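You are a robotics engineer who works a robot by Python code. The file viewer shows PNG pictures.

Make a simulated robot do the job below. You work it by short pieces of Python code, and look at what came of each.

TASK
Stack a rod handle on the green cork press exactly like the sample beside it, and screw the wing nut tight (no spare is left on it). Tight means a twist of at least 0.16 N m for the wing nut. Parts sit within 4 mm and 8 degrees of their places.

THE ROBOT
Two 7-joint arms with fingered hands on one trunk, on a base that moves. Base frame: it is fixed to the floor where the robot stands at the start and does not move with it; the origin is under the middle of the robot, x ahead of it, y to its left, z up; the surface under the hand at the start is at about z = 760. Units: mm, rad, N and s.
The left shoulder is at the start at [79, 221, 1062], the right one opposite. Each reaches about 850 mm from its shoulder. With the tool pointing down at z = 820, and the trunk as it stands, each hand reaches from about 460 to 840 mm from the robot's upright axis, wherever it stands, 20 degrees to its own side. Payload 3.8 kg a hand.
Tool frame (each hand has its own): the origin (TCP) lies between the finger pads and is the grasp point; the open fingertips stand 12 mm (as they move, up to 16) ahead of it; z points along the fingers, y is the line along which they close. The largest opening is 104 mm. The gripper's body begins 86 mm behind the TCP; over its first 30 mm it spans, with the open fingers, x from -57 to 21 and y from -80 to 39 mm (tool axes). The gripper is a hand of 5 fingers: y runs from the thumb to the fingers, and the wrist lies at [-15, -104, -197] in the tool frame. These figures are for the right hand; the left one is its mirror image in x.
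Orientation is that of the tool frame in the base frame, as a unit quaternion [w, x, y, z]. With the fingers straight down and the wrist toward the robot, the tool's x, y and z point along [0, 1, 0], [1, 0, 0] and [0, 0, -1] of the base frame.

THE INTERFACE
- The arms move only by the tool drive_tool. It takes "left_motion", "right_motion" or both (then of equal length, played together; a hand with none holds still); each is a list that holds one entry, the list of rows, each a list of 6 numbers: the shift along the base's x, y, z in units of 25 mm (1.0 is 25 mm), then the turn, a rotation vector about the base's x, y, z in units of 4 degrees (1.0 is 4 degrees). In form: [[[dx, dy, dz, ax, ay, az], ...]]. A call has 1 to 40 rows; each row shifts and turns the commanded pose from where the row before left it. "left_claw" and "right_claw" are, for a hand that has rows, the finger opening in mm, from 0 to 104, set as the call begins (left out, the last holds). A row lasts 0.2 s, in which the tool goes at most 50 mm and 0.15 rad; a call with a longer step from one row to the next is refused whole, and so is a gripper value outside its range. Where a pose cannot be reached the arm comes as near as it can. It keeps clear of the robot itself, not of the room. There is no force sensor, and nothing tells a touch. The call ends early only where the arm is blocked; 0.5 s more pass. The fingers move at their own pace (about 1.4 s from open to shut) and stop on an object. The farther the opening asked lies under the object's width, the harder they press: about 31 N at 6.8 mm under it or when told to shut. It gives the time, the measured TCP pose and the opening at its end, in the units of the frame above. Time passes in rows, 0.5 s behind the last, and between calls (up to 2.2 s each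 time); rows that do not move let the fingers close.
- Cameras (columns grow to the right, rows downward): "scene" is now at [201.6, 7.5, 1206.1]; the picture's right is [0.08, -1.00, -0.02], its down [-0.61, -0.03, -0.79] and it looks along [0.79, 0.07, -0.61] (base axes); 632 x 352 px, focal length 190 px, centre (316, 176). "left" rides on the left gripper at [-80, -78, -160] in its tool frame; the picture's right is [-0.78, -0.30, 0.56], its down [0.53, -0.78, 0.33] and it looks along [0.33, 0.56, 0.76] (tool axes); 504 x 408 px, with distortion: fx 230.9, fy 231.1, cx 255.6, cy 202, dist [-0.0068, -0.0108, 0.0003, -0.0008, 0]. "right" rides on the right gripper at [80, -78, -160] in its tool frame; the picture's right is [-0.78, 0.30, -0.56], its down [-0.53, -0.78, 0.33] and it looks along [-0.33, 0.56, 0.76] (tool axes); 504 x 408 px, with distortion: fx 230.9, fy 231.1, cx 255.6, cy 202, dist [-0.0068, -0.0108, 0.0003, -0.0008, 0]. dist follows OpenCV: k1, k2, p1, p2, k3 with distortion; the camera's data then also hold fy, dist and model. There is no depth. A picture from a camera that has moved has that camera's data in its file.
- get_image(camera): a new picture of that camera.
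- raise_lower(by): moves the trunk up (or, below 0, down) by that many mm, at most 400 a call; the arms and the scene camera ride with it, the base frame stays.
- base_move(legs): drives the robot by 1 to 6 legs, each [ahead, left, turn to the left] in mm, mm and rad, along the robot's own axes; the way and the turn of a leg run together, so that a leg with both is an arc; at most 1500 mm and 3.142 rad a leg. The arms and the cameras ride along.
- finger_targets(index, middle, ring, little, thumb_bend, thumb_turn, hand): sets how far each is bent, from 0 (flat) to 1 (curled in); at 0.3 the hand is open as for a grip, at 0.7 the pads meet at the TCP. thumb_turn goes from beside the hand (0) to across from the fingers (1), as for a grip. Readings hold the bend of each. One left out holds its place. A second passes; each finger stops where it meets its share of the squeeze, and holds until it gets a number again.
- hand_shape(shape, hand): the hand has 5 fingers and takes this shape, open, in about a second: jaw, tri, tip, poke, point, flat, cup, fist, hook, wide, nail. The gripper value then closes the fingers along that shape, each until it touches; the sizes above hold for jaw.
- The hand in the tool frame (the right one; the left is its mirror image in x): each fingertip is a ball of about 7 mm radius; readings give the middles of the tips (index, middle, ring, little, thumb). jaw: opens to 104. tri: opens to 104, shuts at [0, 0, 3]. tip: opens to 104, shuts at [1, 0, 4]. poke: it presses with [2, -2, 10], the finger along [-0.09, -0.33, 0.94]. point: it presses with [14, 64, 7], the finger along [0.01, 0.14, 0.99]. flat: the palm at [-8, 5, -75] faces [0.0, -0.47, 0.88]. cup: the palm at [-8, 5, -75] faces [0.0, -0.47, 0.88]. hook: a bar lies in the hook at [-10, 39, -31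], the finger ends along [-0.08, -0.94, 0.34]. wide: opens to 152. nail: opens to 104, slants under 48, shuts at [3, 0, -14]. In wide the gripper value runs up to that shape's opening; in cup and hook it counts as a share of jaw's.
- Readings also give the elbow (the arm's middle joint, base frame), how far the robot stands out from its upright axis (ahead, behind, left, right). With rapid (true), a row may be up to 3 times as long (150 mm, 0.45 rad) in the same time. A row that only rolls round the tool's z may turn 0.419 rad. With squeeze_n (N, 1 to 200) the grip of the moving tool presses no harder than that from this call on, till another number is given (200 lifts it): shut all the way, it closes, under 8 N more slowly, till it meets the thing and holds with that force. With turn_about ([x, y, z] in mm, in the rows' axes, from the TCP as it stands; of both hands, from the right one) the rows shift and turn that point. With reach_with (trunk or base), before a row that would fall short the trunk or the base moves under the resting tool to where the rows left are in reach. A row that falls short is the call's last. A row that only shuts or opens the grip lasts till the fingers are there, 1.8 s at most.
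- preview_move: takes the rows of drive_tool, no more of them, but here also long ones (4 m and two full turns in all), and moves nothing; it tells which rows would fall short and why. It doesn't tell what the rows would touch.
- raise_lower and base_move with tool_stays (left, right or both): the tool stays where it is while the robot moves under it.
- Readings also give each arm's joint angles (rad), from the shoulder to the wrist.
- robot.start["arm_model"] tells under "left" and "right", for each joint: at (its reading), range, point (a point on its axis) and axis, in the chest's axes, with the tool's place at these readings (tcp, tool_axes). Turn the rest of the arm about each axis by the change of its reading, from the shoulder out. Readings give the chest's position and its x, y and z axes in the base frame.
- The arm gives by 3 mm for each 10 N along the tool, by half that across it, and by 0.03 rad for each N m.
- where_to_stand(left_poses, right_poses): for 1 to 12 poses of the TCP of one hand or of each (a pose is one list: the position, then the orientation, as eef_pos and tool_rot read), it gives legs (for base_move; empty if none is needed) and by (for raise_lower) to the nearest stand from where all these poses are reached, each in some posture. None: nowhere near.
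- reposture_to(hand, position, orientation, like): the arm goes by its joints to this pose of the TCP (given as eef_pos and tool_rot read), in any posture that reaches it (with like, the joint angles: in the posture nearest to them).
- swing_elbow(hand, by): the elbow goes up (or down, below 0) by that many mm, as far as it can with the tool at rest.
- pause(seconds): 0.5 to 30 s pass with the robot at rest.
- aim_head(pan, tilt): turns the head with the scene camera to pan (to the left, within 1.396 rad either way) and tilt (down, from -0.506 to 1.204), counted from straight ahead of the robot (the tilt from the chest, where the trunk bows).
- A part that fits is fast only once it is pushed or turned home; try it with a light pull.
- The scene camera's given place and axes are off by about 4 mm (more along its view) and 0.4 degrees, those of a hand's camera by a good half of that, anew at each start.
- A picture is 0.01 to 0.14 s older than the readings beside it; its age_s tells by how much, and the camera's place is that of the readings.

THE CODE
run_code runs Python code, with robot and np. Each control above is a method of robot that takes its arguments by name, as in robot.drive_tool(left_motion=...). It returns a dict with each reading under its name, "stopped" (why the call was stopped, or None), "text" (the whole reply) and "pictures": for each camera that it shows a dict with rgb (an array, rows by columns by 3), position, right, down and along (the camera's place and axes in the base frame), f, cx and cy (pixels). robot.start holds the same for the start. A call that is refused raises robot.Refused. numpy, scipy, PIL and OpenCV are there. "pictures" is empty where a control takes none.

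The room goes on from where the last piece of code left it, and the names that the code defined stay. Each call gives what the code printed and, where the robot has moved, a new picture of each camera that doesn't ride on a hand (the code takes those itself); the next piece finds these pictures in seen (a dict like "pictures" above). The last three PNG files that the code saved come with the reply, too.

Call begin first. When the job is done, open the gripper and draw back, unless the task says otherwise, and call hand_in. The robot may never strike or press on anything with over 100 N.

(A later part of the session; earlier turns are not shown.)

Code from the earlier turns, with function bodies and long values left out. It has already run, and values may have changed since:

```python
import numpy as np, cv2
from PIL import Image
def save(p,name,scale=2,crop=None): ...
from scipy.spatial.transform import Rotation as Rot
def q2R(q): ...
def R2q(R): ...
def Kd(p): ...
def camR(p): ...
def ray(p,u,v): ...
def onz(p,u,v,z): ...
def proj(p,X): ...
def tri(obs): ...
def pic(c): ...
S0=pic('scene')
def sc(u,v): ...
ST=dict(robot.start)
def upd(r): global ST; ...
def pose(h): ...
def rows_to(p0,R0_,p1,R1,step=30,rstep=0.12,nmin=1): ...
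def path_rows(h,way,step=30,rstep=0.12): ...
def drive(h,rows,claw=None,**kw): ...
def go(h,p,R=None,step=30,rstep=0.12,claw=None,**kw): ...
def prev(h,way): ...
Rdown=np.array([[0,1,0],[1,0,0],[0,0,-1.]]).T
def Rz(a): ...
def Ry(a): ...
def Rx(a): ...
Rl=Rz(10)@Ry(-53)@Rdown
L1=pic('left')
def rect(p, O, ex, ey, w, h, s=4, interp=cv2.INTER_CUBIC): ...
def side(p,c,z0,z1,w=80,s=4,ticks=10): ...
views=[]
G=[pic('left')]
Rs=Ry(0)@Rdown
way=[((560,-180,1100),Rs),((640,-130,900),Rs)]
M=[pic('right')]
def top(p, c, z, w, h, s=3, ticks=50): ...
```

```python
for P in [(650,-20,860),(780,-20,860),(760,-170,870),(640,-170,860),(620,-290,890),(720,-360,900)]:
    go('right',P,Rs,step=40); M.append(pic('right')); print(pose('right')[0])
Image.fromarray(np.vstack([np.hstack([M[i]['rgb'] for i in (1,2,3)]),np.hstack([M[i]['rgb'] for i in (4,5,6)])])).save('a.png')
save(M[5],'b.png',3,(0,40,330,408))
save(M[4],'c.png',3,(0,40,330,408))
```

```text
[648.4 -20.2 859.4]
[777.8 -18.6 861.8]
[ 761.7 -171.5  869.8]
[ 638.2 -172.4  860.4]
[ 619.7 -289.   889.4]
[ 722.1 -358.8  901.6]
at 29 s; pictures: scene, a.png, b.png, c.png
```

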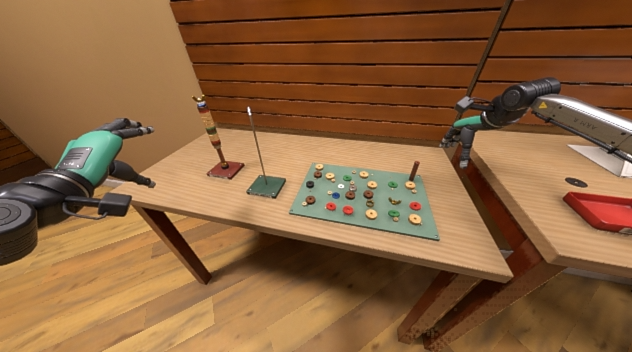

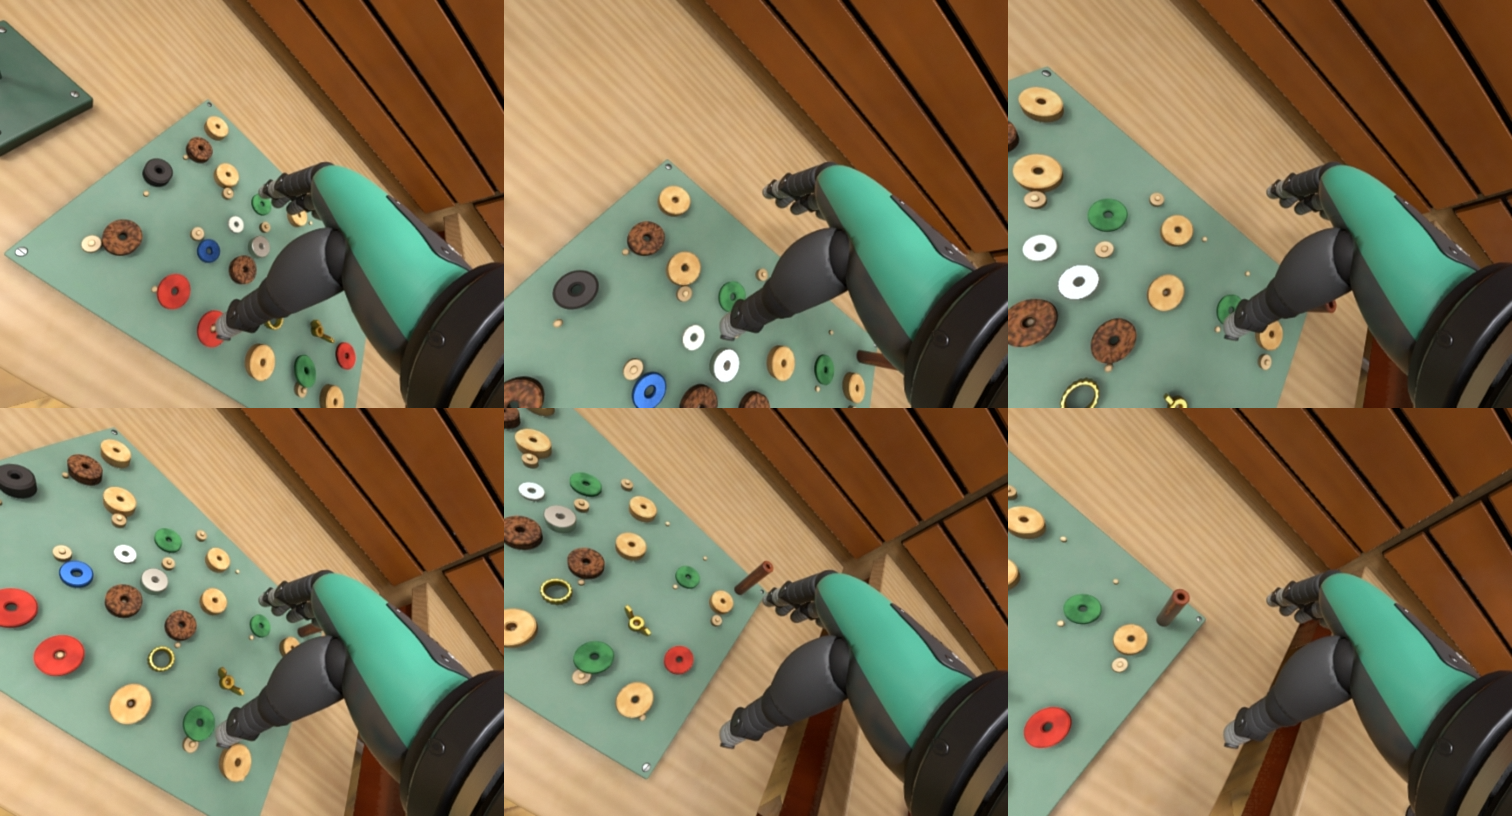

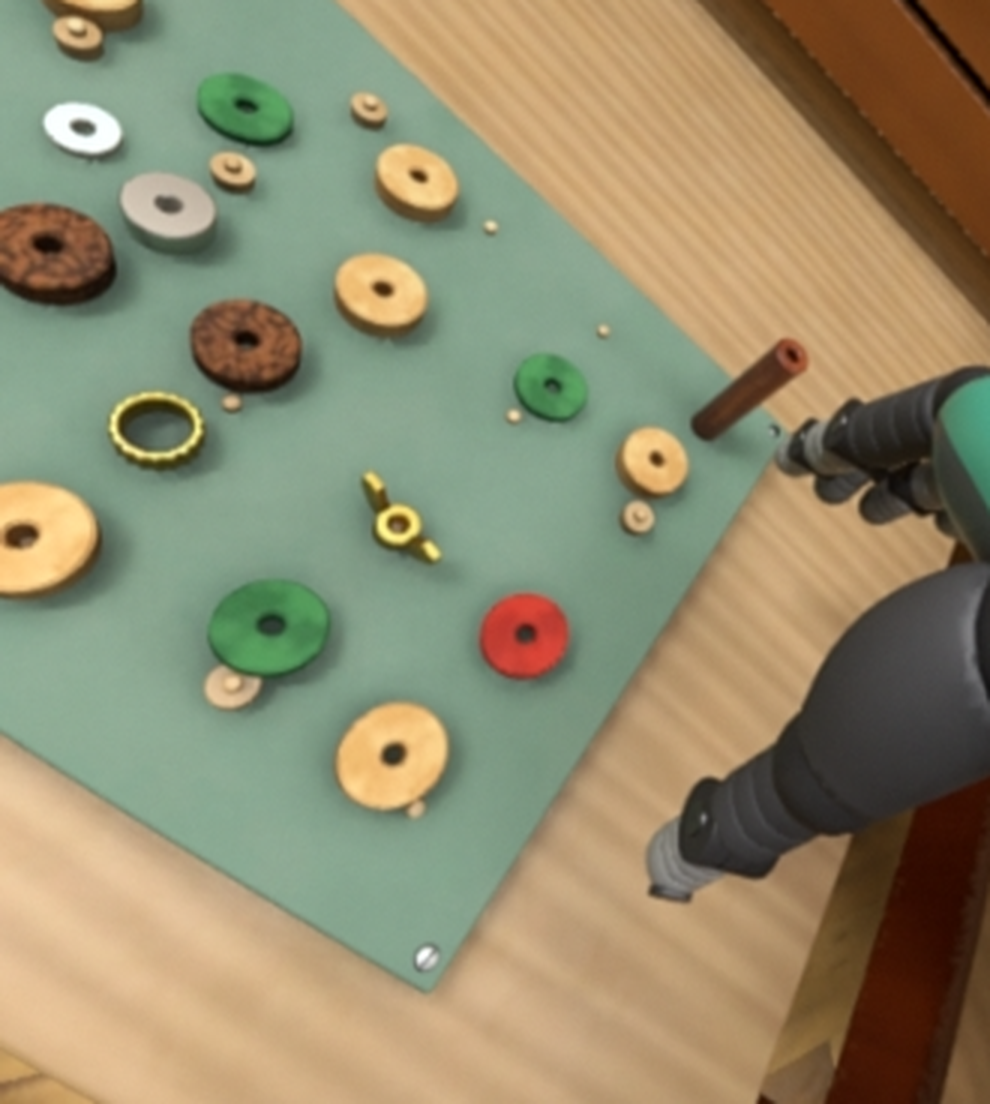

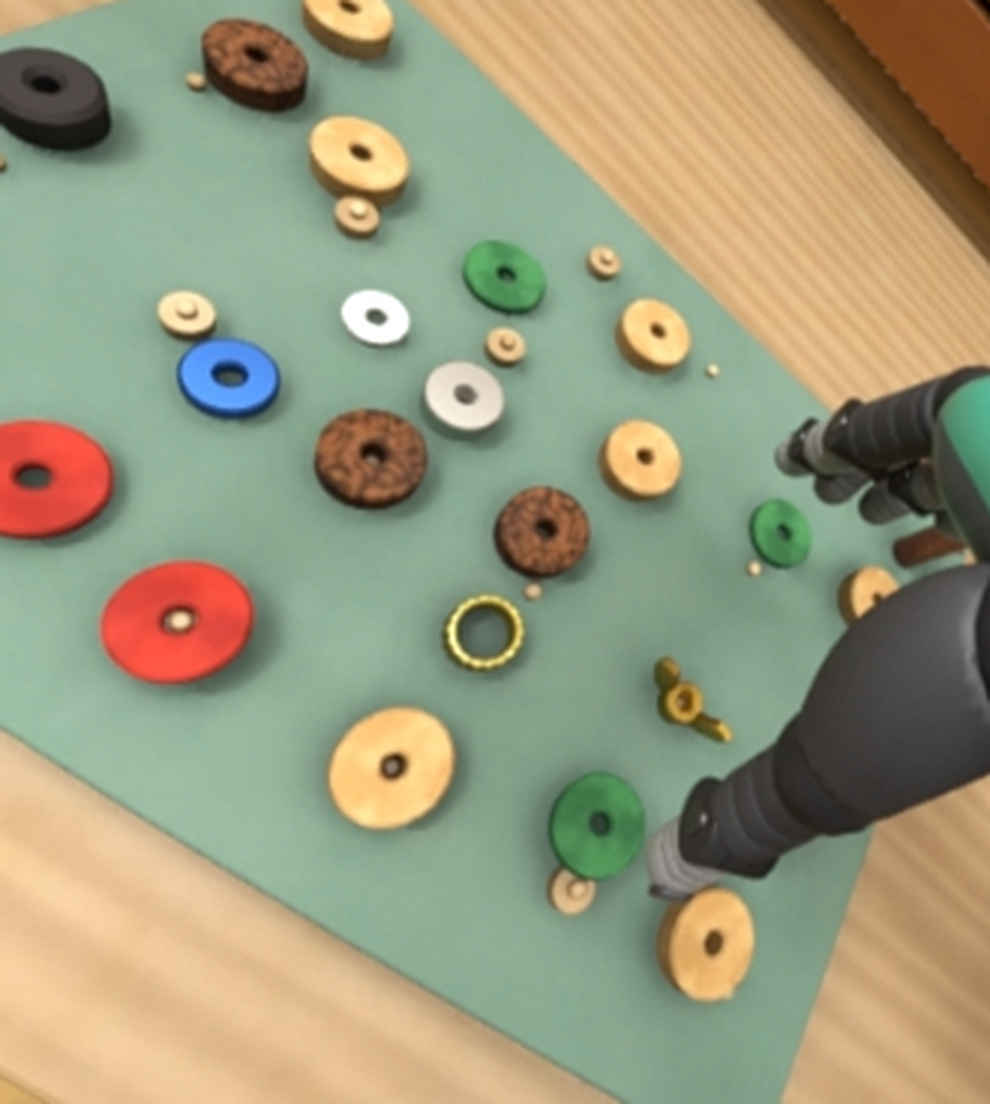

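```python
Rr=Rz(-5)@Ry(-45)@Rdown
way=[((640,-360,930),Rs),((620,-330,900),Rr),((640,-300,860),Rr)]
print(prev('right',way))
r=drive('right',path_rows('right',way,step=40))
V=[pic('right')]; print(V[-1]['position'],ST['right_joint angles'])
for P in [(660,-180,860),(690,-60,860)]:
    go('right',P,Rr,step=40); V.append(pic('right')); print(pose('right')[0])
def level(p,w=1000,h=600,f=700,yaw=0,pitch=25):
    R=Rz(yaw)@Ry(pitch); fw=R[:,0]; ex=-R[:,1]; ey=R[:,2]
    return rect(p,np.array(p['position'])+fw*f,ex,ey,w,h,1)
for i,n in enumerate('abc'): Image.fromarray(level(V[i],1300,600,900,0,27)).save(n+'.png')
```

```text
right hand would fall short: row 7, 9, 10 (row 7: joint 5 at its end (1 is at the shoulder); short by 4.0 mm and 0.052 rad; another posture of the arm reaches the last pose; with reach_with the robot looks for a place from which the rows are in reach)
right fingertips at the last pose, as now bent (base frame): [[683.0, -298.0, 898.0], [682.0, -315.0, 898.0], [678.0, -332.0, 901.0], [662.0, -346.0, 913.0], [599.0, -297.0, 816.0]]
[ 454.9 -241.1  955.6] [0.293, 0.38, 0.19, 2.117, -2.855, 0.77, -2.995]
[ 618.3 -320.8  892. ]
[ 620.6 -311.7  890.8]
at 34 s; pictures: scene, a.png, b.png, c.png
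```

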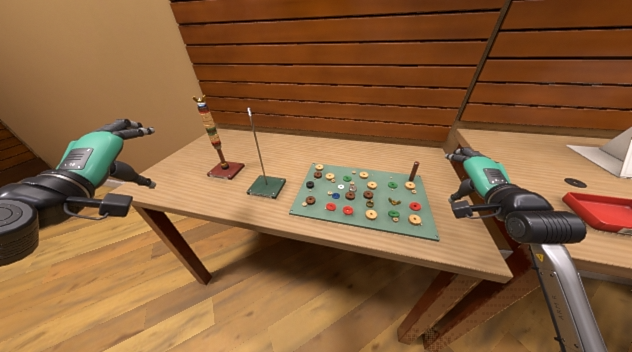

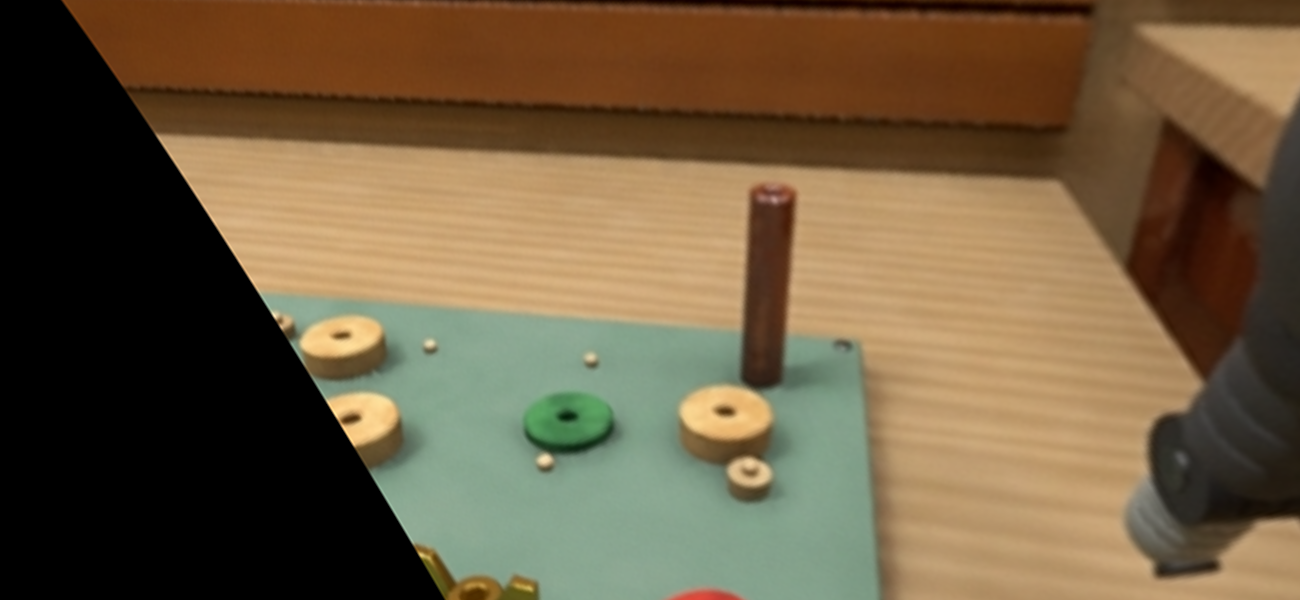

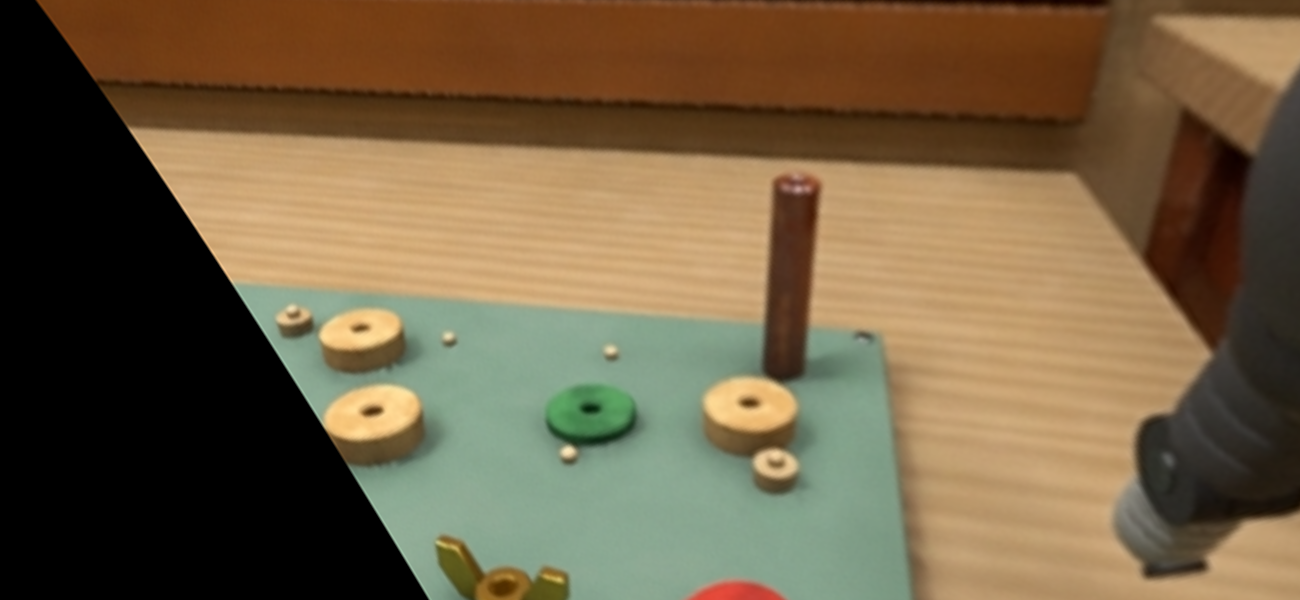

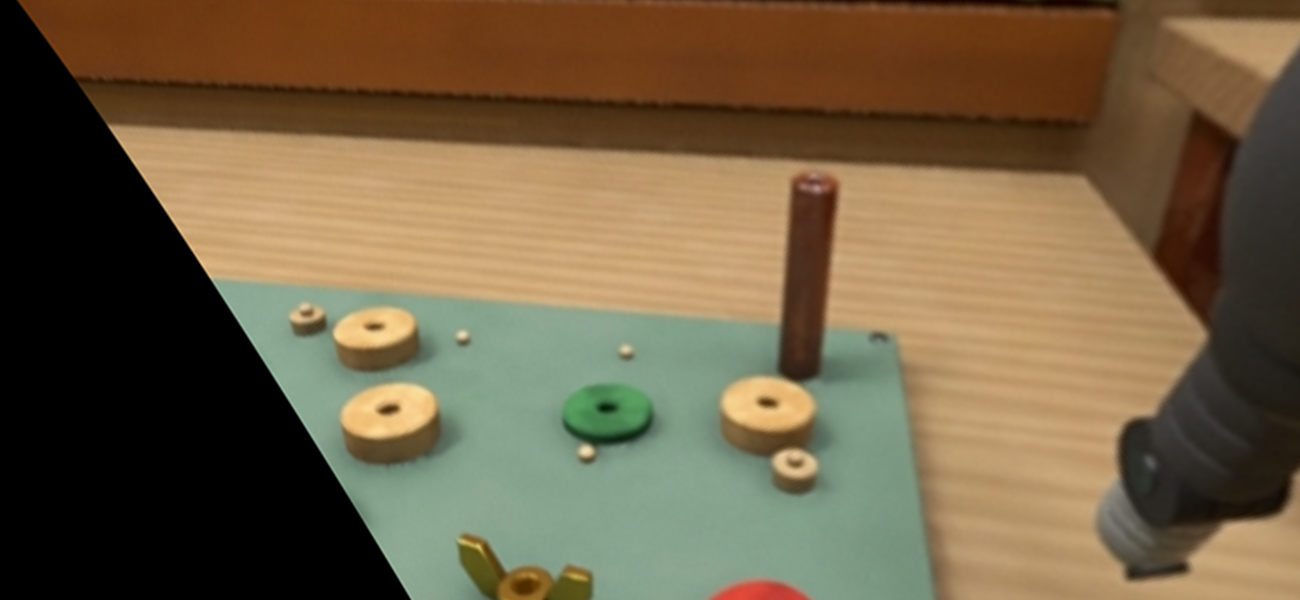

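```python
print(ST['text'])
AM=robot.start['arm_model']
def fk_chest(h,q):
    m=AM[h]; R=np.eye(3); t=np.zeros(3); pts=[];axs=[]
    for i in range(7):
        a=np.array(m['axis'][i]);a=a/np.linalg.norm(a); p=np.array(m['point'][i])
        pts.append(R@p+t); axs.append(R@a)
        Ri=Rot.from_rotvec(a*(q[i]-m['at'][i])).as_matrix()
        t=t+R@(p-Ri@p); R=R@Ri
    return R@np.array(m['tcp'])+t, R@np.array(m['tool_axes']).T, np.array(pts),np.array(axs)
def chest(): return np.array(ST['chest position'],float),np.array(ST['chest axes'],float).T
def fk(h,q,ch=None):
    c,C=ch or chest(); p,R,pts,axs=fk_chest(h,q); return c+C@p,C@R,pts@C.T+c,axs@C.T
for h in ['left','right']:
    p,R,pts,axs=fk(h,ST[h+'_joint angles']); print(p,pose(h)[0],pts[3],ST[h+'_elbow'])
from scipy.optimize import least_squares
def ik(h,p,R,q0,ch=None,w=0.3,qpref=None):
    rg=np.array(AM[h]['range']); lo=rg[:,0]+0.03; hi=rg[:,1]-0.03
    q0=np.clip(np.array(q0,float),lo+1e-3,hi-1e-3); qp=q0 if qpref is None else np.array(qpref)
    def f(q):
        a,B,_,_=fk(h,q,ch); return np.r_[a-p,200*Rot.from_matrix(B@R.T).as_rotvec(),w*(q-qp)]
    s=least_squares(f,q0,bounds=(lo,hi),max_nfev=60); return s.x,float(np.linalg.norm(s.fun[:6]))
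np.set_printoptions(precision=2,suppress=True,linewidth=160)
for P in [(640,-130,900)]:
    q,e=ik('right',np.array(P),Rdown,[1.8,0.7,-1.4,1.67,1.05,-1.29,1.0]); print(q,e,fk('right',q)[2][3])
```

```text
t: 34.2
left_eef_pos: [518.9, 400.2, 1000.7]
left_tool_rot: [0.283, 0.577, 0.685, 0.341]
left_width: 103.5
left_shape: jaw
left_bend: [0.3, 0.3, 0.3, 0.3, 0.3, 0.97]
left_fingertips: [[-6.9, 58.4, 3.2], [11.1, 58.8, 4.5], [28.3, 60.8, -0.1], [42.8, 56.7, -19.4], [0.6, -58.5, 1.6]]
left_joint angles: [0.853, 2.098, -0.89, 2.443, -0.384, -0.771, 2.239]
left_elbow: [22.1, 484.7, 1177.8]
right_eef_pos: [620.6, -311.7, 890.8]
right_tool_rot: [0.267, 0.668, 0.642, 0.266]
right_width: 103.6
right_shape: jaw
right_bend: [0.3, 0.3, 0.3, 0.3, 0.3, 0.97]
right_fingertips: [[6.4, 58.5, 3.2], [-11.2, 58.5, 3.6], [-28.2, 59.0, -0.2], [-42.9, 56.5, -19.3], [-0.3, -58.7, 1.4]]
right_joint angles: [0.3, 0.353, 0.157, 2.11, -2.859, 0.771, -3.016]
right_elbow: [123.1, -327.5, 792.3]
right hand out of reach, approached as far as the arm can: row 1 (row 1: joint 5, 7 at its end (1 is at the shoulder); short by 30.0 mm and 0.017 rad)
right joints allow a turn about the tool's z of: [0.0, -0.524]
trunk travel left (down, up): [-150.0, 306.0]
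robot x, y, heading: [-2.6, -2.8, 0.001]
stands out: [675.0, 316.0, 559.0, 387.0]
chest position: [40.6, 0.3, 1072.6]
chest axes: [[0.9702, 0.0, -0.2422], [0.0, 1.0, 0.0001], [0.2422, -0.0001, 0.9702]]
head pan, tilt: [0.08, 0.41]
[ 518.1  400.1 1001.1] [ 518.9  400.2 1000.7] [  21.7  485.3 1178.1] [22.1, 484.7, 1177.8]
[ 620.3 -311.5  890.7] [ 620.6 -311.7  890.8] [ 123.4 -326.1  792.8] [123.1, -327.5, 792.3]
[ 1.78  0.72 -1.44  1.65  1.03 -1.31  0.98] 1.3836947262320816e-05 [ 318.77 -390.11 1059.64]
at 34 s; pictures: none, as the robot has not moved
```

```python
c0,C0=chest()
def ch_at(bx,by,hd,dz):
    R=Rz(hd); return R@(c0-np.array([-2.6,-2.8,0]))+np.array([bx,by,dz]),R@C0
def reach(h,p,R,ch):
    c,C=ch; w=np.array(p)+R@np.array([-15 if h=='right' else 15,-104,-197]); s=c+C@np.array([39.6,-221.1 if h=='right' else 221.1,0])
    return np.linalg.norm(w-s)
T=[((756,-282,840),0),((818,52,780),20),((565,-239,780),0),((589,-49,780),20),((707,78,780),20),((700,232,1130),30),((700,232,1050),30),((700,232,1050),-20),((700,232,1050),100)]
qn=np.array([1.5,0.7,-1.0,1.5,1.0,-1.3,0.8])
for st in [(80,100,0,100),(100,140,0,100),(120,140,0,150),(100,160,0,200),(100,200,-10,150),(130,180,-10,150)]:
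    ch=ch_at(*st); print(st)
    for p,yaw in T:
        R=Rz(yaw)@Rdown; q,e=ik('right',np.array(p),R,qn,ch)
        print('   ',p,yaw,round(reach('right',p,R,ch)),q,round(e,1))
```

```text
(80, 100, 0, 100)
    (756, -282, 840) 0 537 [ 1.18  0.94 -0.96  1.26  1.04 -0.9   0.27] 0.0
    (818, 52, 780) 20 606 [ 1.37  0.13 -1.2   0.67  0.93 -0.77  0.21] 0.0
    (565, -239, 780) 0 378 [ 1.04  1.47 -1.35  2.04  0.63 -0.68  1.03] 0.0
    (589, -49, 780) 20 383 [ 1.04  1.01 -1.27  2.01  0.59 -0.91  0.82] 0.0
    (707, 78, 780) 20 511 [ 1.24  0.44 -1.31  1.41  0.65 -0.97  0.72] 0.0
    (700, 232, 1130) 30 562 [ 1.95  0.01 -1.23  1.09  1.2  -1.38  0.54] 0.0
    (700, 232, 1050) 30 544 [ 1.79  0.06 -1.28  1.21  1.08 -1.3   0.61] 0.0
    (700, 232, 1050) -20 579 [ 1.86 -0.21 -1.34  0.95  0.83 -1.7   1.39] 0.0
    (700, 232, 1050) 100 629 [ 1.94 -0.31 -1.34  0.19  2.01 -1.48 -1.22] 4.3
(100, 140, 0, 100)
    (756, -282, 840) 0 534 [ 1.14  1.04 -0.95  1.28  1.14 -0.86  0.19] 0.0
    (818, 52, 780) 20 580 [ 1.32  0.33 -1.21  0.94  0.91 -0.81  0.29] 0.0
    (565, -239, 780) 0 379 [ 1.08  1.58 -1.43  2.03  0.68 -0.56  0.97] 0.0
    (589, -49, 780) 20 366 [ 1.02  1.17 -1.28  2.08  0.62 -0.82  0.81] 0.0
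    (707, 78, 780) 20 483 [ 1.2   0.59 -1.29  1.56  0.65 -0.96  0.72] 0.0
    (700, 232, 1130) 30 526 [ 1.88  0.16 -1.17  1.32  1.16 -1.46  0.59] 0.0
    (700, 232, 1050) 30 507 [ 1.72  0.21 -1.2   1.44  1.03 -1.38  0.63] 0.0
    (700, 232, 1050) -20 538 [ 1.86 -0.02 -1.37  1.25  0.89 -1.76  1.48] 0.0
    (700, 232, 1050) 100 596 [ 1.69 -0.04 -0.88  0.78  1.52 -1.59 -0.97] 0.0
(120, 140, 0, 150)
    (756, -282, 840) 0 531 [ 1.09  1.07 -1.05  1.3   1.14 -0.72  0.25] 0.0
    (818, 52, 780) 20 580 [ 1.24  0.34 -1.24  0.94  0.86 -0.72  0.34] 0.0
    (565, -239, 780) 0 392 [ 0.97  1.53 -1.46  1.98  0.42 -0.48  1.19] 0.0
    (589, -49, 780) 20 378 [ 0.91  1.14 -1.31  2.03  0.45 -0.75  0.9 ] 0.0
    (707, 78, 780) 20 487 [ 1.11  0.58 -1.32  1.54  0.55 -0.89  0.78] 0.0
    (700, 232, 1130) 30 496 [ 1.76  0.22 -1.18  1.5   1.07 -1.45  0.67] 0.0
    (700, 232, 1050) 30 484 [ 1.65  0.27 -1.28  1.56  0.98 -1.32  0.73] 0.0
    (700, 232, 1050) -20 517 [ 1.7   0.01 -1.34  1.38  0.75 -1.8   1.54] 0.0
    (700, 232, 1050) 100 572 [ 1.57  0.06 -0.98  1.    1.55 -1.5  -0.9 ] 0.0
(100, 160, 0, 200)
    (756, -282, 840) 0 574 [ 1.02  0.89 -0.92  0.99  1.18 -0.67 -0.  ] 0.0
    (818, 52, 780) 20 617 [ 1.23  0.13 -1.14  0.47  1.03 -0.56 -0.05] 0.0
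    (565, -239, 780) 0 445 [ 0.78  1.38 -1.31  1.74  0.41 -0.39  1.14] 0.0
    (589, -49, 780) 20 427 [ 0.84  1.06 -1.29  1.83  0.44 -0.62  0.83] 0.0
    (707, 78, 780) 20 526 [ 1.07  0.52 -1.32  1.33  0.56 -0.73  0.69] 0.0
    (700, 232, 1130) 30 495 [ 1.68  0.28 -1.22  1.5   1.03 -1.35  0.63] 0.0
    (700, 232, 1050) 30 491 [ 1.51  0.29 -1.24  1.52  0.88 -1.26  0.64] 0.0
    (700, 232, 1050) -20 520 [ 1.58  0.06 -1.33  1.36  0.63 -1.72  1.49] 0.0
    (700, 232, 1050) 100 583 [ 1.51  0.06 -0.97  0.91  1.52 -1.47 -1.03] 0.0
(100, 200, -10, 150)
    (756, -282, 840) 0 602 [ 1.27  0.61 -0.94  0.71  1.22 -0.79 -0.25] 0.0
    (818, 52, 780) 20 630 [ 1.37 -0.12 -1.12  0.19  1.22 -0.59 -0.35] 5.1
    (565, -239, 780) 0 456 [ 1.    1.27 -1.3   1.69  0.89 -0.5   0.57] 0.0
    (589, -49, 780) 20 431 [ 1.03  0.97 -1.32  1.81  0.73 -0.69  0.52] 0.0
    (707, 78, 780) 20 531 [ 1.18  0.41 -1.34  1.3   0.73 -0.79  0.49] 0.0
    (700, 232, 1130) 30 526 [ 1.8   0.1  -1.2   1.32  1.16 -1.35  0.48] 0.0
    (700, 232, 1050) 30 515 [ 1.71  0.16 -1.34  1.39  1.1  -1.2   0.54] 0.0
    (700, 232, 1050) -20 536 [ 1.69 -0.08 -1.32  1.26  0.73 -1.69  1.38] 0.0
    (700, 232, 1050) 100 613 [ 1.68 -0.21 -0.91  0.55  1.52 -1.57 -1.21] 0.0
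(130, 180, -10, 150)
    (756, -282, 840) 0 568 [ 1.16  0.77 -0.95  1.04  1.13 -0.81 -0.02] 0.0
    (818, 52, 780) 20 603 [ 1.27  0.1  -1.23  0.7   0.97 -0.69  0.07] 0.0
    (565, -239, 780) 0 425 [ 0.97  1.34 -1.33  1.83  0.72 -0.5   0.76] 0.0
    (589, -49, 780) 20 404 [ 0.98  1.01 -1.33  1.93  0.6  -0.72  0.64] 0.0
    (707, 78, 780) 20 507 [ 1.15  0.44 -1.36  1.44  0.63 -0.84  0.62] 0.0
    (700, 232, 1130) 30 507 [ 1.79  0.1  -1.2   1.43  1.13 -1.39  0.58] 0.0
    (700, 232, 1050) 30 496 [ 1.64  0.13 -1.27  1.5   1.   -1.29  0.62] 0.0
    (700, 232, 1050) -20 522 [ 1.71 -0.1  -1.36  1.35  0.76 -1.74  1.47] 0.0
    (700, 232, 1050) 100 590 [ 1.61 -0.12 -1.    0.85  1.57 -1.53 -1.03] 0.0
at 34 s; pictures: none, as the robot has not moved
```

```python
def upd(r):
    global ST
    for k,v in r.items():
        if k not in('pictures',): ST[k]=v
    if r.get('stopped'): print('STOPPED:',r['stopped'])
    for l in r.get('text','').split('\n'):
        if 'out of reach' in l or 'blocked' in l or 'short' in l: print('!!',l); r['bad']=True
    if r.get('stopped'): r['bad']=True
    return r
class Bad(Exception): pass
def drive(h,rows,claw=None,ok=False,**kw):
    r=None
    for i in range(0,len(rows),40):
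        a={h+'_motion':[rows[i:i+40]]}
        if claw is not None and i==0: a[h+'_claw']=float(claw)
        r=upd(robot.drive_tool(**a,**kw))
        if r.get('bad'):
            if ok: break
            raise Bad(r['text'])
    return r
r=upd(robot.raise_lower(by=120)); print(r['text'])
q,e=ik('right',np.array([520,-280,1080.]),Rdown,[1.6,1.0,-1.2,1.8,1.1,-1.4,0.9]); print(q,e)
r=upd(robot.reposture_to(hand='right',position=[520,-280,1080],orientation=R2q(Rdown),like=[float(x) for x in q])); print(r['text'])
```

```text
t: 36.2
left_eef_pos: [519.1, 399.5, 1119.5]
left_tool_rot: [0.283, 0.577, 0.687, 0.341]
left_width: 103.5
left_shape: jaw
left_bend: [0.3, 0.3, 0.3, 0.3, 0.3, 0.97]
left_fingertips: [[-6.9, 58.4, 3.2], [11.1, 58.8, 4.5], [28.3, 60.8, -0.1], [42.8, 56.7, -19.4], [0.6, -58.5, 1.6]]
left_joint angles: [0.935, 1.833, -1.035, 2.311, -0.262, -0.735, 1.932]
left_elbow: [5.1, 512.2, 1239.4]
right_eef_pos: [621.6, -312.9, 1007.3]
right_tool_rot: [0.262, 0.668, 0.644, 0.267]
right_width: 103.6
right_shape: jaw
right_bend: [0.3, 0.3, 0.3, 0.3, 0.3, 0.97]
right_fingertips: [[6.4, 58.5, 3.2], [-11.2, 58.5, 3.6], [-28.2, 59.0, -0.2], [-42.9, 56.5, -19.3], [-0.3, -58.7, 1.4]]
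right_joint angles: [0.271, 0.379, 0.086, 1.934, -2.866, 0.707, -2.998]
right_elbow: [114.2, -333.6, 931.5]
trunk travel left (down, up): [-270.0, 186.0]
robot x, y, heading: [-2.6, -2.8, 0.001]
stands out: [676.0, 316.0, 580.0, 393.0]
chest position: [-1.0, 1.0, 1195.7]
chest axes: [[0.9954, 0.0, -0.0961], [0.0, 1.0, -0.0001], [0.0961, 0.0001, 0.9954]]
head pan, tilt: [0.08, 0.41]
[ 1.56  1.23 -1.19  1.97  1.21 -1.35  0.73] 0.00023872726996036205
t: 42.0
left_eef_pos: [517.8, 400.5, 1120.9]
left_tool_rot: [0.283, 0.576, 0.686, 0.342]
left_width: 103.5
left_shape: jaw
left_bend: [0.3, 0.3, 0.3, 0.3, 0.3, 0.97]
left_fingertips: [[-6.9, 58.4, 3.2], [11.1, 58.8, 4.5], [28.3, 60.8, -0.1], [42.8, 56.7, -19.4], [0.6, -58.5, 1.6]]
left_joint angles: [0.93, 1.822, -1.049, 2.304, -0.284, -0.74, 1.943]
left_elbow: [11.7, 510.8, 1242.7]
right_eef_pos: [519.7, -280.2, 1080.3]
right_tool_rot: [-0.001, 0.708, 0.706, -0.001]
right_width: 103.6
right_shape: jaw
right_bend: [0.3, 0.3, 0.3, 0.3, 0.3, 0.97]
right_fingertips: [[6.4, 58.5, 3.2], [-11.2, 58.5, 3.6], [-28.2, 59.0, -0.2], [-42.9, 56.5, -19.3], [-0.3, -58.7, 1.4]]
right_joint angles: [1.473, 1.211, -1.119, 1.96, 1.187, -1.368, 0.726]
right_elbow: [161.1, -486.6, 1187.3]
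trunk travel left (down, up): [-270.0, 186.0]
robot x, y, heading: [-2.7, -2.8, 0.001]
stands out: [596.0, 316.0, 580.0, 558.0]
chest position: [-5.1, 0.4, 1200.7]
chest axes: [[0.9959, 0.0, -0.0902], [0.0, 1.0, -0.0001], [0.0902, 0.0001, 0.9959]]
head pan, tilt: [0.08, 0.41]
at 42 s; pictures: scene
```

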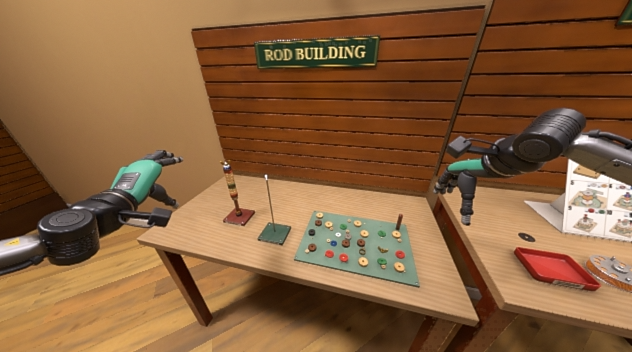

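```python
r=upd(robot.base_move(legs=[[0,140,0],[160,0,0]])); print(r['text'])
r=upd(robot.aim_head(pan=0.0,tilt=0.65))
```

```text
t: 45.1
left_eef_pos: [677.0, 538.6, 1121.9]
left_tool_rot: [0.283, 0.576, 0.686, 0.342]
left_width: 103.5
left_shape: jaw
left_bend: [0.3, 0.3, 0.3, 0.3, 0.3, 0.97]
left_fingertips: [[-6.9, 58.4, 3.2], [11.1, 58.8, 4.5], [28.3, 60.8, -0.1], [42.8, 56.7, -19.4], [0.6, -58.5, 1.6]]
left_joint angles: [0.93, 1.822, -1.047, 2.306, -0.283, -0.74, 1.941]
left_elbow: [168.2, 648.9, 1238.8]
right_eef_pos: [678.3, -141.1, 1081.6]
right_tool_rot: [0.0, 0.708, 0.706, 0.0]
right_width: 103.6
right_shape: jaw
right_bend: [0.3, 0.3, 0.3, 0.3, 0.3, 0.97]
right_fingertips: [[6.4, 58.5, 3.2], [-11.2, 58.5, 3.6], [-28.2, 59.0, -0.2], [-42.9, 56.5, -19.3], [-0.3, -58.7, 1.4]]
right_joint angles: [1.475, 1.211, -1.119, 1.96, 1.187, -1.368, 0.726]
right_elbow: [325.2, -347.7, 1187.5]
trunk travel left (down, up): [-272.0, 184.0]
robot x, y, heading: [160.4, 136.3, -0.003]
stands out: [595.0, 344.0, 580.0, 558.0]
chest position: [154.1, 138.5, 1201.3]
chest axes: [[0.996, 0.0, -0.0891], [0.0, 1.0, -0.0001], [0.0891, 0.0001, 0.996]]
head pan, tilt: [0.08, 0.41]
at 46 s; pictures: scene
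```

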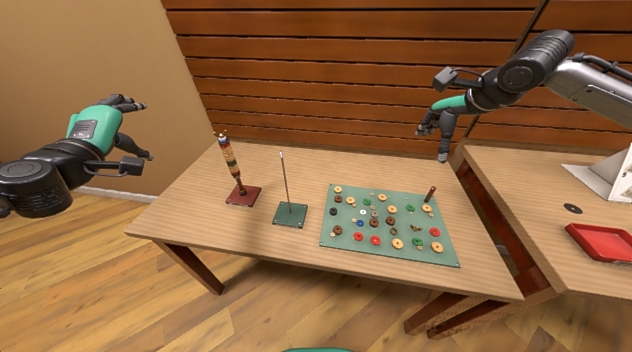

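```python
def info(h='right'):
    p,R=pose(h); return p,np.degrees(Rot.from_matrix(R@Rdown.T).as_rotvec())
print(info())
for d in [(0,0,0),(0,0,0),(1,0,0),(1,0,0),(-2,0,0),(0,0,-50),(0,0,0),(0,0,50),(0,0,0),(0,0.5,0),(0,0.5,0),(0,-1,0)]:
    n=max(1,int(np.linalg.norm(d)/25))
    drive('right',[[d[0]/25/n,d[1]/25/n,d[2]/25/n,0,0,0]]*n); print(d,info(),ST['t'],ST['chest position'])
ims=[]
for sh in ['nail','tip','tri']:
    upd(robot.hand_shape(shape=sh,hand='right'))
    for w in [60,45,32,20]:
        drive('right',[[0]*6],claw=w); print(sh,w,ST['right_width'],ST['right_fingertips'],ST['right_bend'])
        if w in(45,32): ims.append(pic('right')['rgb'][120:360,130:400])
Image.fromarray(np.vstack([np.hstack(ims[0::2]),np.hstack(ims[1::2])])).resize((1620,960),Image.LANCZOS).save('a.png')
```

```text
(array([ 680.2, -142.1, 1080.4]), array([-0.08,  0.08, -0.16]))
(0, 0, 0) (array([ 680.5, -142.1, 1080.2]), array([-0.08,  0.08, -0.16])) 46.5 [156.2, 138.4, 1200.1]
(0, 0, 0) (array([ 680.3, -142. , 1080.3]), array([-0.08,  0.08, -0.16])) 46.8 [156.0, 138.4, 1200.1]
(1, 0, 0) (array([ 680.5, -141.6, 1079.3]), array([-0.08,  0.08, -0.16])) 47.3 [156.0, 138.4, 1200.1]
(1, 0, 0) (array([ 680.7, -141.6, 1079.8]), array([-0.08,  0.08, -0.16])) 47.7 [156.0, 138.4, 1200.1]
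(-2, 0, 0) (array([ 680. , -141.4, 1079.6]), array([-0.08,  0.08, -0.16])) 48.2 [156.1, 138.4, 1200.1]
(0, 0, -50) (array([ 678.8, -141.2, 1030.4]), array([-0.08,  0.08, -0.16])) 49.2 [155.9, 138.6, 1200.2]
(0, 0, 0) (array([ 679.1, -141.3, 1030.2]), array([-0.16,  0.16, -0.16])) 49.5 [156.2, 138.4, 1200.1]
(0, 0, 50) (array([ 679.9, -141.9, 1080.9]), array([-0.08,  0.08, -0.16])) 50.4 [156.1, 138.5, 1200.1]
(0, 0, 0) (array([ 680. , -142.1, 1080.8]), array([-0.08,  0.08, -0.16])) 50.6 [156.1, 138.3, 1200.1]
(0, 0.5, 0) (array([ 680. , -142. , 1080.7]), array([-0.08,  0.08, -0.16])) 50.9 [156.1, 138.5, 1200.1]
(0, 0.5, 0) (array([ 679.2, -140.2, 1080. ]), array([-0.08,  0.08, -0.16])) 51.4 [156.1, 138.4, 1200.1]
(0, -1, 0) (array([ 680. , -141.4, 1080.8]), array([-0.16,  0.16, -0.16])) 51.8 [156.1, 138.4, 1200.1]
nail 60 60.5 [[0.2, 36.3, -5.2], [-8.5, -4.5, -47.0], [-25.2, -6.5, -56.3], [-36.4, -8.4, -61.9], [-1.2, -36.8, -6.0]] [0.51, 0.93, 0.95, 0.96, 0.38, 1.0]
nail 45 44.3 [[0.3, 29.4, -14.1], [-8.5, -4.5, -47.0], [-24.4, -7.4, -54.6], [-37.9, -7.9, -62.1], [1.0, -30.5, -15.3]] [0.62, 0.93, 0.95, 0.96, 0.4, 1.0]
nail 32 32.6 [[2.2, 23.4, -14.0], [-8.5, -4.5, -47.0], [-24.4, -7.4, -54.6], [-37.9, -7.9, -62.1], [2.5, -23.6, -15.2]] [0.7, 0.93, 0.95, 0.96, 0.5, 1.0]
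nail 20 18.9 [[2.9, 17.1, -14.3], [-8.5, -4.5, -47.0], [-24.4, -7.4, -54.6], [-36.5, -8.5, -61.2], [2.9, -18.8, -15.1]] [0.72, 0.93, 0.95, 0.96, 0.5, 1.0]
tip 60 60.2 [[0.0, 37.2, 4.5], [-8.5, -4.5, -47.0], [-24.4, -7.4, -54.6], [-36.5, -8.5, -61.2], [-0.8, -37.8, 2.9]] [0.47, 0.93, 0.95, 0.96, 0.46, 1.0]
tip 45 44.7 [[0.7, 28.9, 3.6], [-8.5, -4.5, -47.0], [-25.0, -7.0, -55.8], [-36.5, -8.5, -61.2], [0.5, -30.4, 3.1]] [0.52, 0.93, 0.95, 0.96, 0.53, 1.0]
tip 32 31.3 [[0.2, 21.0, 3.0], [-8.5, -4.5, -47.0], [-25.1, -7.4, -54.6], [-36.5, -8.5, -61.2], [-0.1, -22.6, 2.1]] [0.59, 0.93, 0.95, 0.96, 0.58, 1.0]
tip 20 20.9 [[0.6, 16.9, 3.9], [-8.5, -4.5, -47.0], [-25.1, -7.4, -54.6], [-37.4, -8.3, -60.9], [0.9, -18.1, 2.9]] [0.62, 0.93, 0.95, 0.96, 0.62, 1.0]
tri 60 60.8 [[8.8, 37.4, 3.9], [-9.1, 36.8, 3.5], [-25.1, -7.4, -54.6], [-36.2, -8.5, -62.6], [-0.1, -37.7, 2.9]] [0.47, 0.47, 0.95, 0.96, 0.46, 1.0]
tri 45 43.4 [[8.5, 28.7, 3.5], [-8.5, 29.1, 3.8], [-25.1, -7.4, -54.6], [-36.2, -8.5, -62.6], [-0.1, -30.2, 3.2]] [0.53, 0.53, 0.95, 0.96, 0.53, 1.0]
tri 32 31.4 [[8.5, 22.8, 3.8], [-9.1, 23.0, 4.4], [-25.1, -7.4, -54.6], [-36.2, -8.5, -62.6], [-0.6, -23.7, 2.6]] [0.58, 0.58, 0.95, 0.96, 0.58, 1.0]
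tri 20 19.3 [[8.4, 17.3, 4.1], [-9.3, 17.0, 3.3], [-25.1, -7.4, -54.6], [-36.3, -7.5, -61.6], [-0.2, -16.5, 3.3]] [0.62, 0.63, 0.95, 0.96, 0.63, 1.0]
at 70 s; pictures: scene, a.png
```

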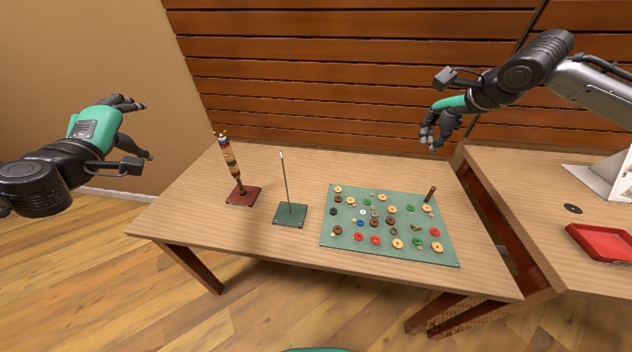

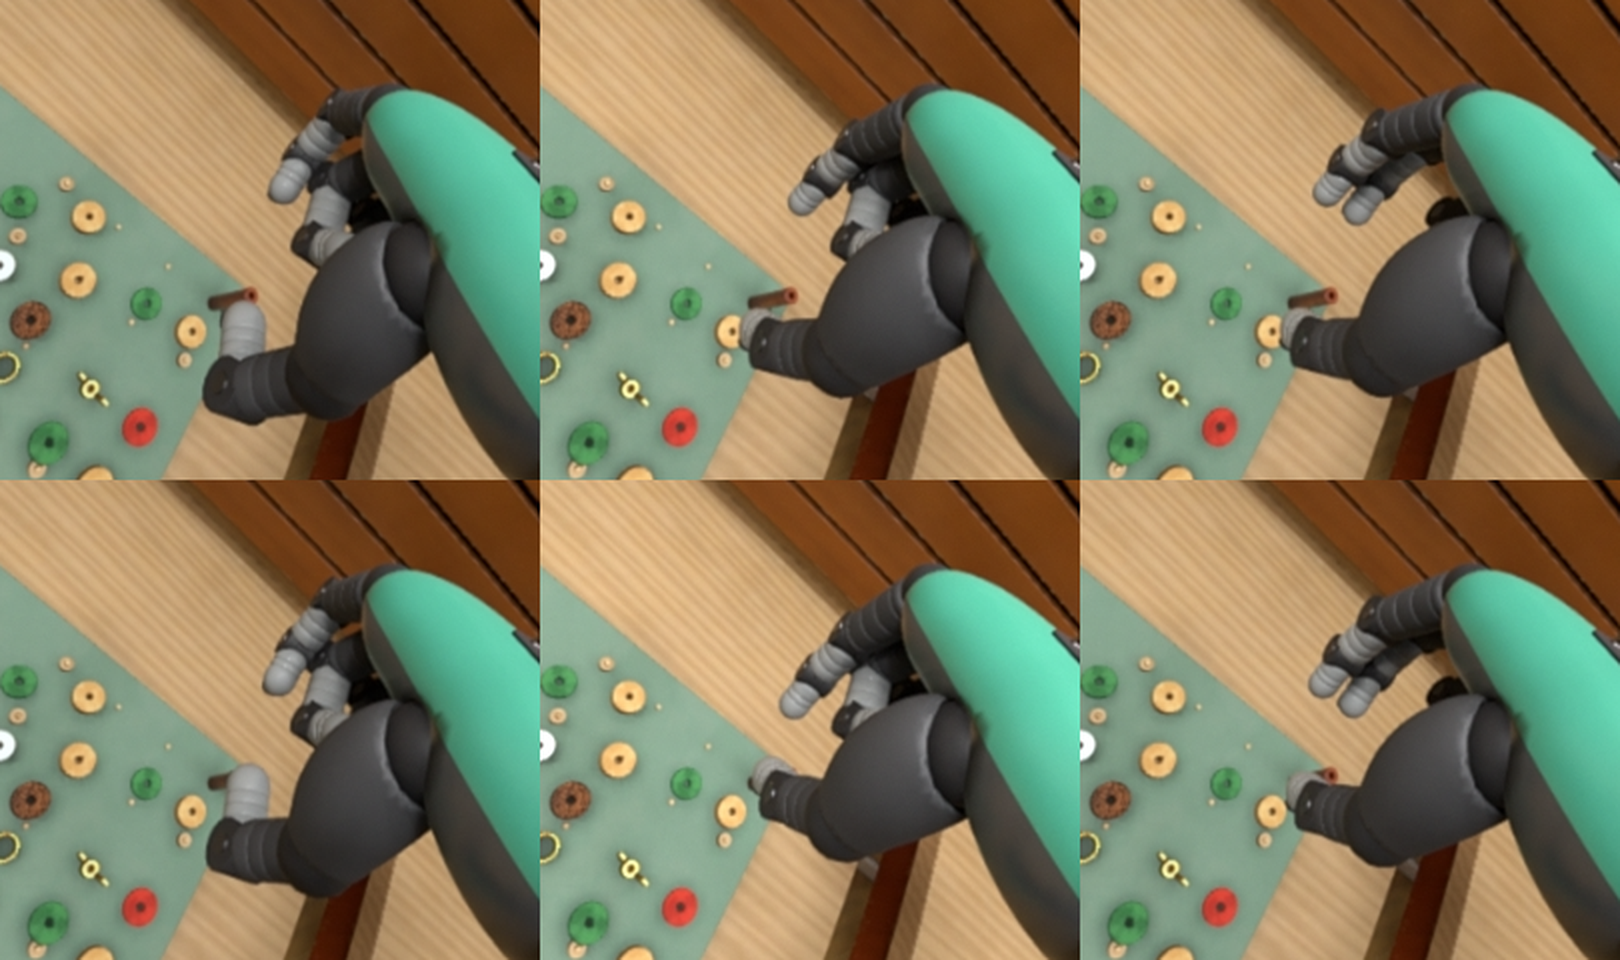

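```python
CMD={h:pose(h) for h in('left','right')}
CMD['right']=(np.array([680,-141.6,1080.3]),Rz(-0.16)@Rdown)
def resync(h): CMD[h]=pose(h)
def mrows(h,way,step=30,rstep=0.12,start=None):
    p,R=start or CMD[h]; rows=[]
    for w in way:
        p1=p if w[0] is None else np.array(w[0],float); R1=R if w[1] is None else w[1]
        rows+=rows_to(p,R,p1,R1,w[2] if len(w)>2 else step,rstep); p,R=p1,R1
    return rows,(p,R)
def mv(h,way,step=30,rstep=0.12,claw=None,settle=0,check=True,**kw):
    rows,end=mrows(h,way,step,rstep)
    if check and len(rows)<=40 and len(rows)>2:
        t=robot.preview_move(**{h+'_motion':[rows]})['text']
        if 'every row is in reach' not in t: raise Bad('preview: '+t)
    try: r=drive(h,rows+[[0]*6]*settle,claw,**kw)
    except Bad:
        resync(h); raise
    CMD[h]=end; return r
def go(h,p,R=None,**kw): return mv(h,[(p,R)],**kw)
def rel(h,d,R=None,**kw): return mv(h,[(CMD[h][0]+np.array(d,float),R)],**kw)
def grip(h,w,n=1,**kw): return drive(h,[[0]*6]*n,claw=w,**kw)
def Y(a): return Rz(a)@Rdown
def snap(c):
    p=pic(c); 
    if c!='scene': p['tcp'],p['R']=pose(c)
    return p
grip('right',100)
SV=[]
for P,R in [((700,-150,900),Y(0)),((640,-190,870),Y(0)),((680,-280,900),Y(-10)),((660,-220,890),Y(-45)),((660,-80,870),Y(-45)),((720,-20,870),Y(-20)),((720,20,870),Y(30)),((790,-20,880),Y(30)),((770,-80,870),Y(70)),((760,-170,900),Y(50)),((680,-90,880),Y(40)@Rx(0))]:
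    go('right',P,R,step=40,settle=2); SV.append(snap('right')); print(info(),ST['right_joint angles'])
ims=[s['rgb'] for s in SV]+[SV[0]['rgb']*0]
Image.fromarray(np.vstack([np.hstack(ims[i:i+4]) for i in (0,4,8)])).save('a.png')
```

```text
(array([ 699. , -149.6,  899.1]), array([-0.16,  0.16, -0.16])) [1.148, 1.176, -1.258, 1.854, 0.88, -0.986, 0.826]
(array([ 638.9, -189.2,  869.3]), array([-0.16,  0.16, -0.16])) [1.026, 1.398, -1.283, 2.007, 0.829, -0.831, 0.878]
(array([ 677.6, -278.9,  899.6]), array([ 0.  ,  0.16, -9.82])) [1.072, 1.403, -1.21, 1.78, 1.005, -0.853, 0.74]
(array([ 658.9, -220.1,  888.8]), array([  0.  ,   0.17, -45.08])) [1.108, 1.208, -1.264, 1.929, 0.667, -1.417, 1.588]
(array([660.4, -79.4, 869. ]), array([  0.  ,   0.17, -44.72])) [1.145, 0.852, -1.353, 1.909, 0.572, -1.67, 1.799]
(array([718.5, -19.6, 869.7]), array([  0.08,   0.24, -19.95])) [1.199, 0.724, -1.37, 1.726, 0.585, -1.379, 1.405]
(array([719.4,  21.5, 868.8]), array([-0.08, -0.08, 30.  ])) [1.269, 0.801, -1.435, 1.663, 1.018, -0.85, 0.452]
(array([789.9, -20. , 879.6]), array([-0.08,  0.08, 30.  ])) [1.306, 0.702, -1.379, 1.328, 1.246, -0.826, 0.12]
(array([768.7, -79.2, 869.9]), array([ 0.09, -0.26, 69.96])) [1.248, 0.667, -1.206, 0.976, 1.824, -1.131, -1.117]
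(array([ 760.3, -171. ,  898.2]), array([ 0.  ,  0.33, 50.01])) [1.255, 0.935, -1.222, 1.183, 1.792, -1.009, -0.803]
(array([679.3, -89.8, 878.5]), array([-0.08, -0.08, 39.84])) [1.169, 1.134, -1.316, 1.773, 1.386, -0.777, -0.093]
at 88 s; pictures: scene
```

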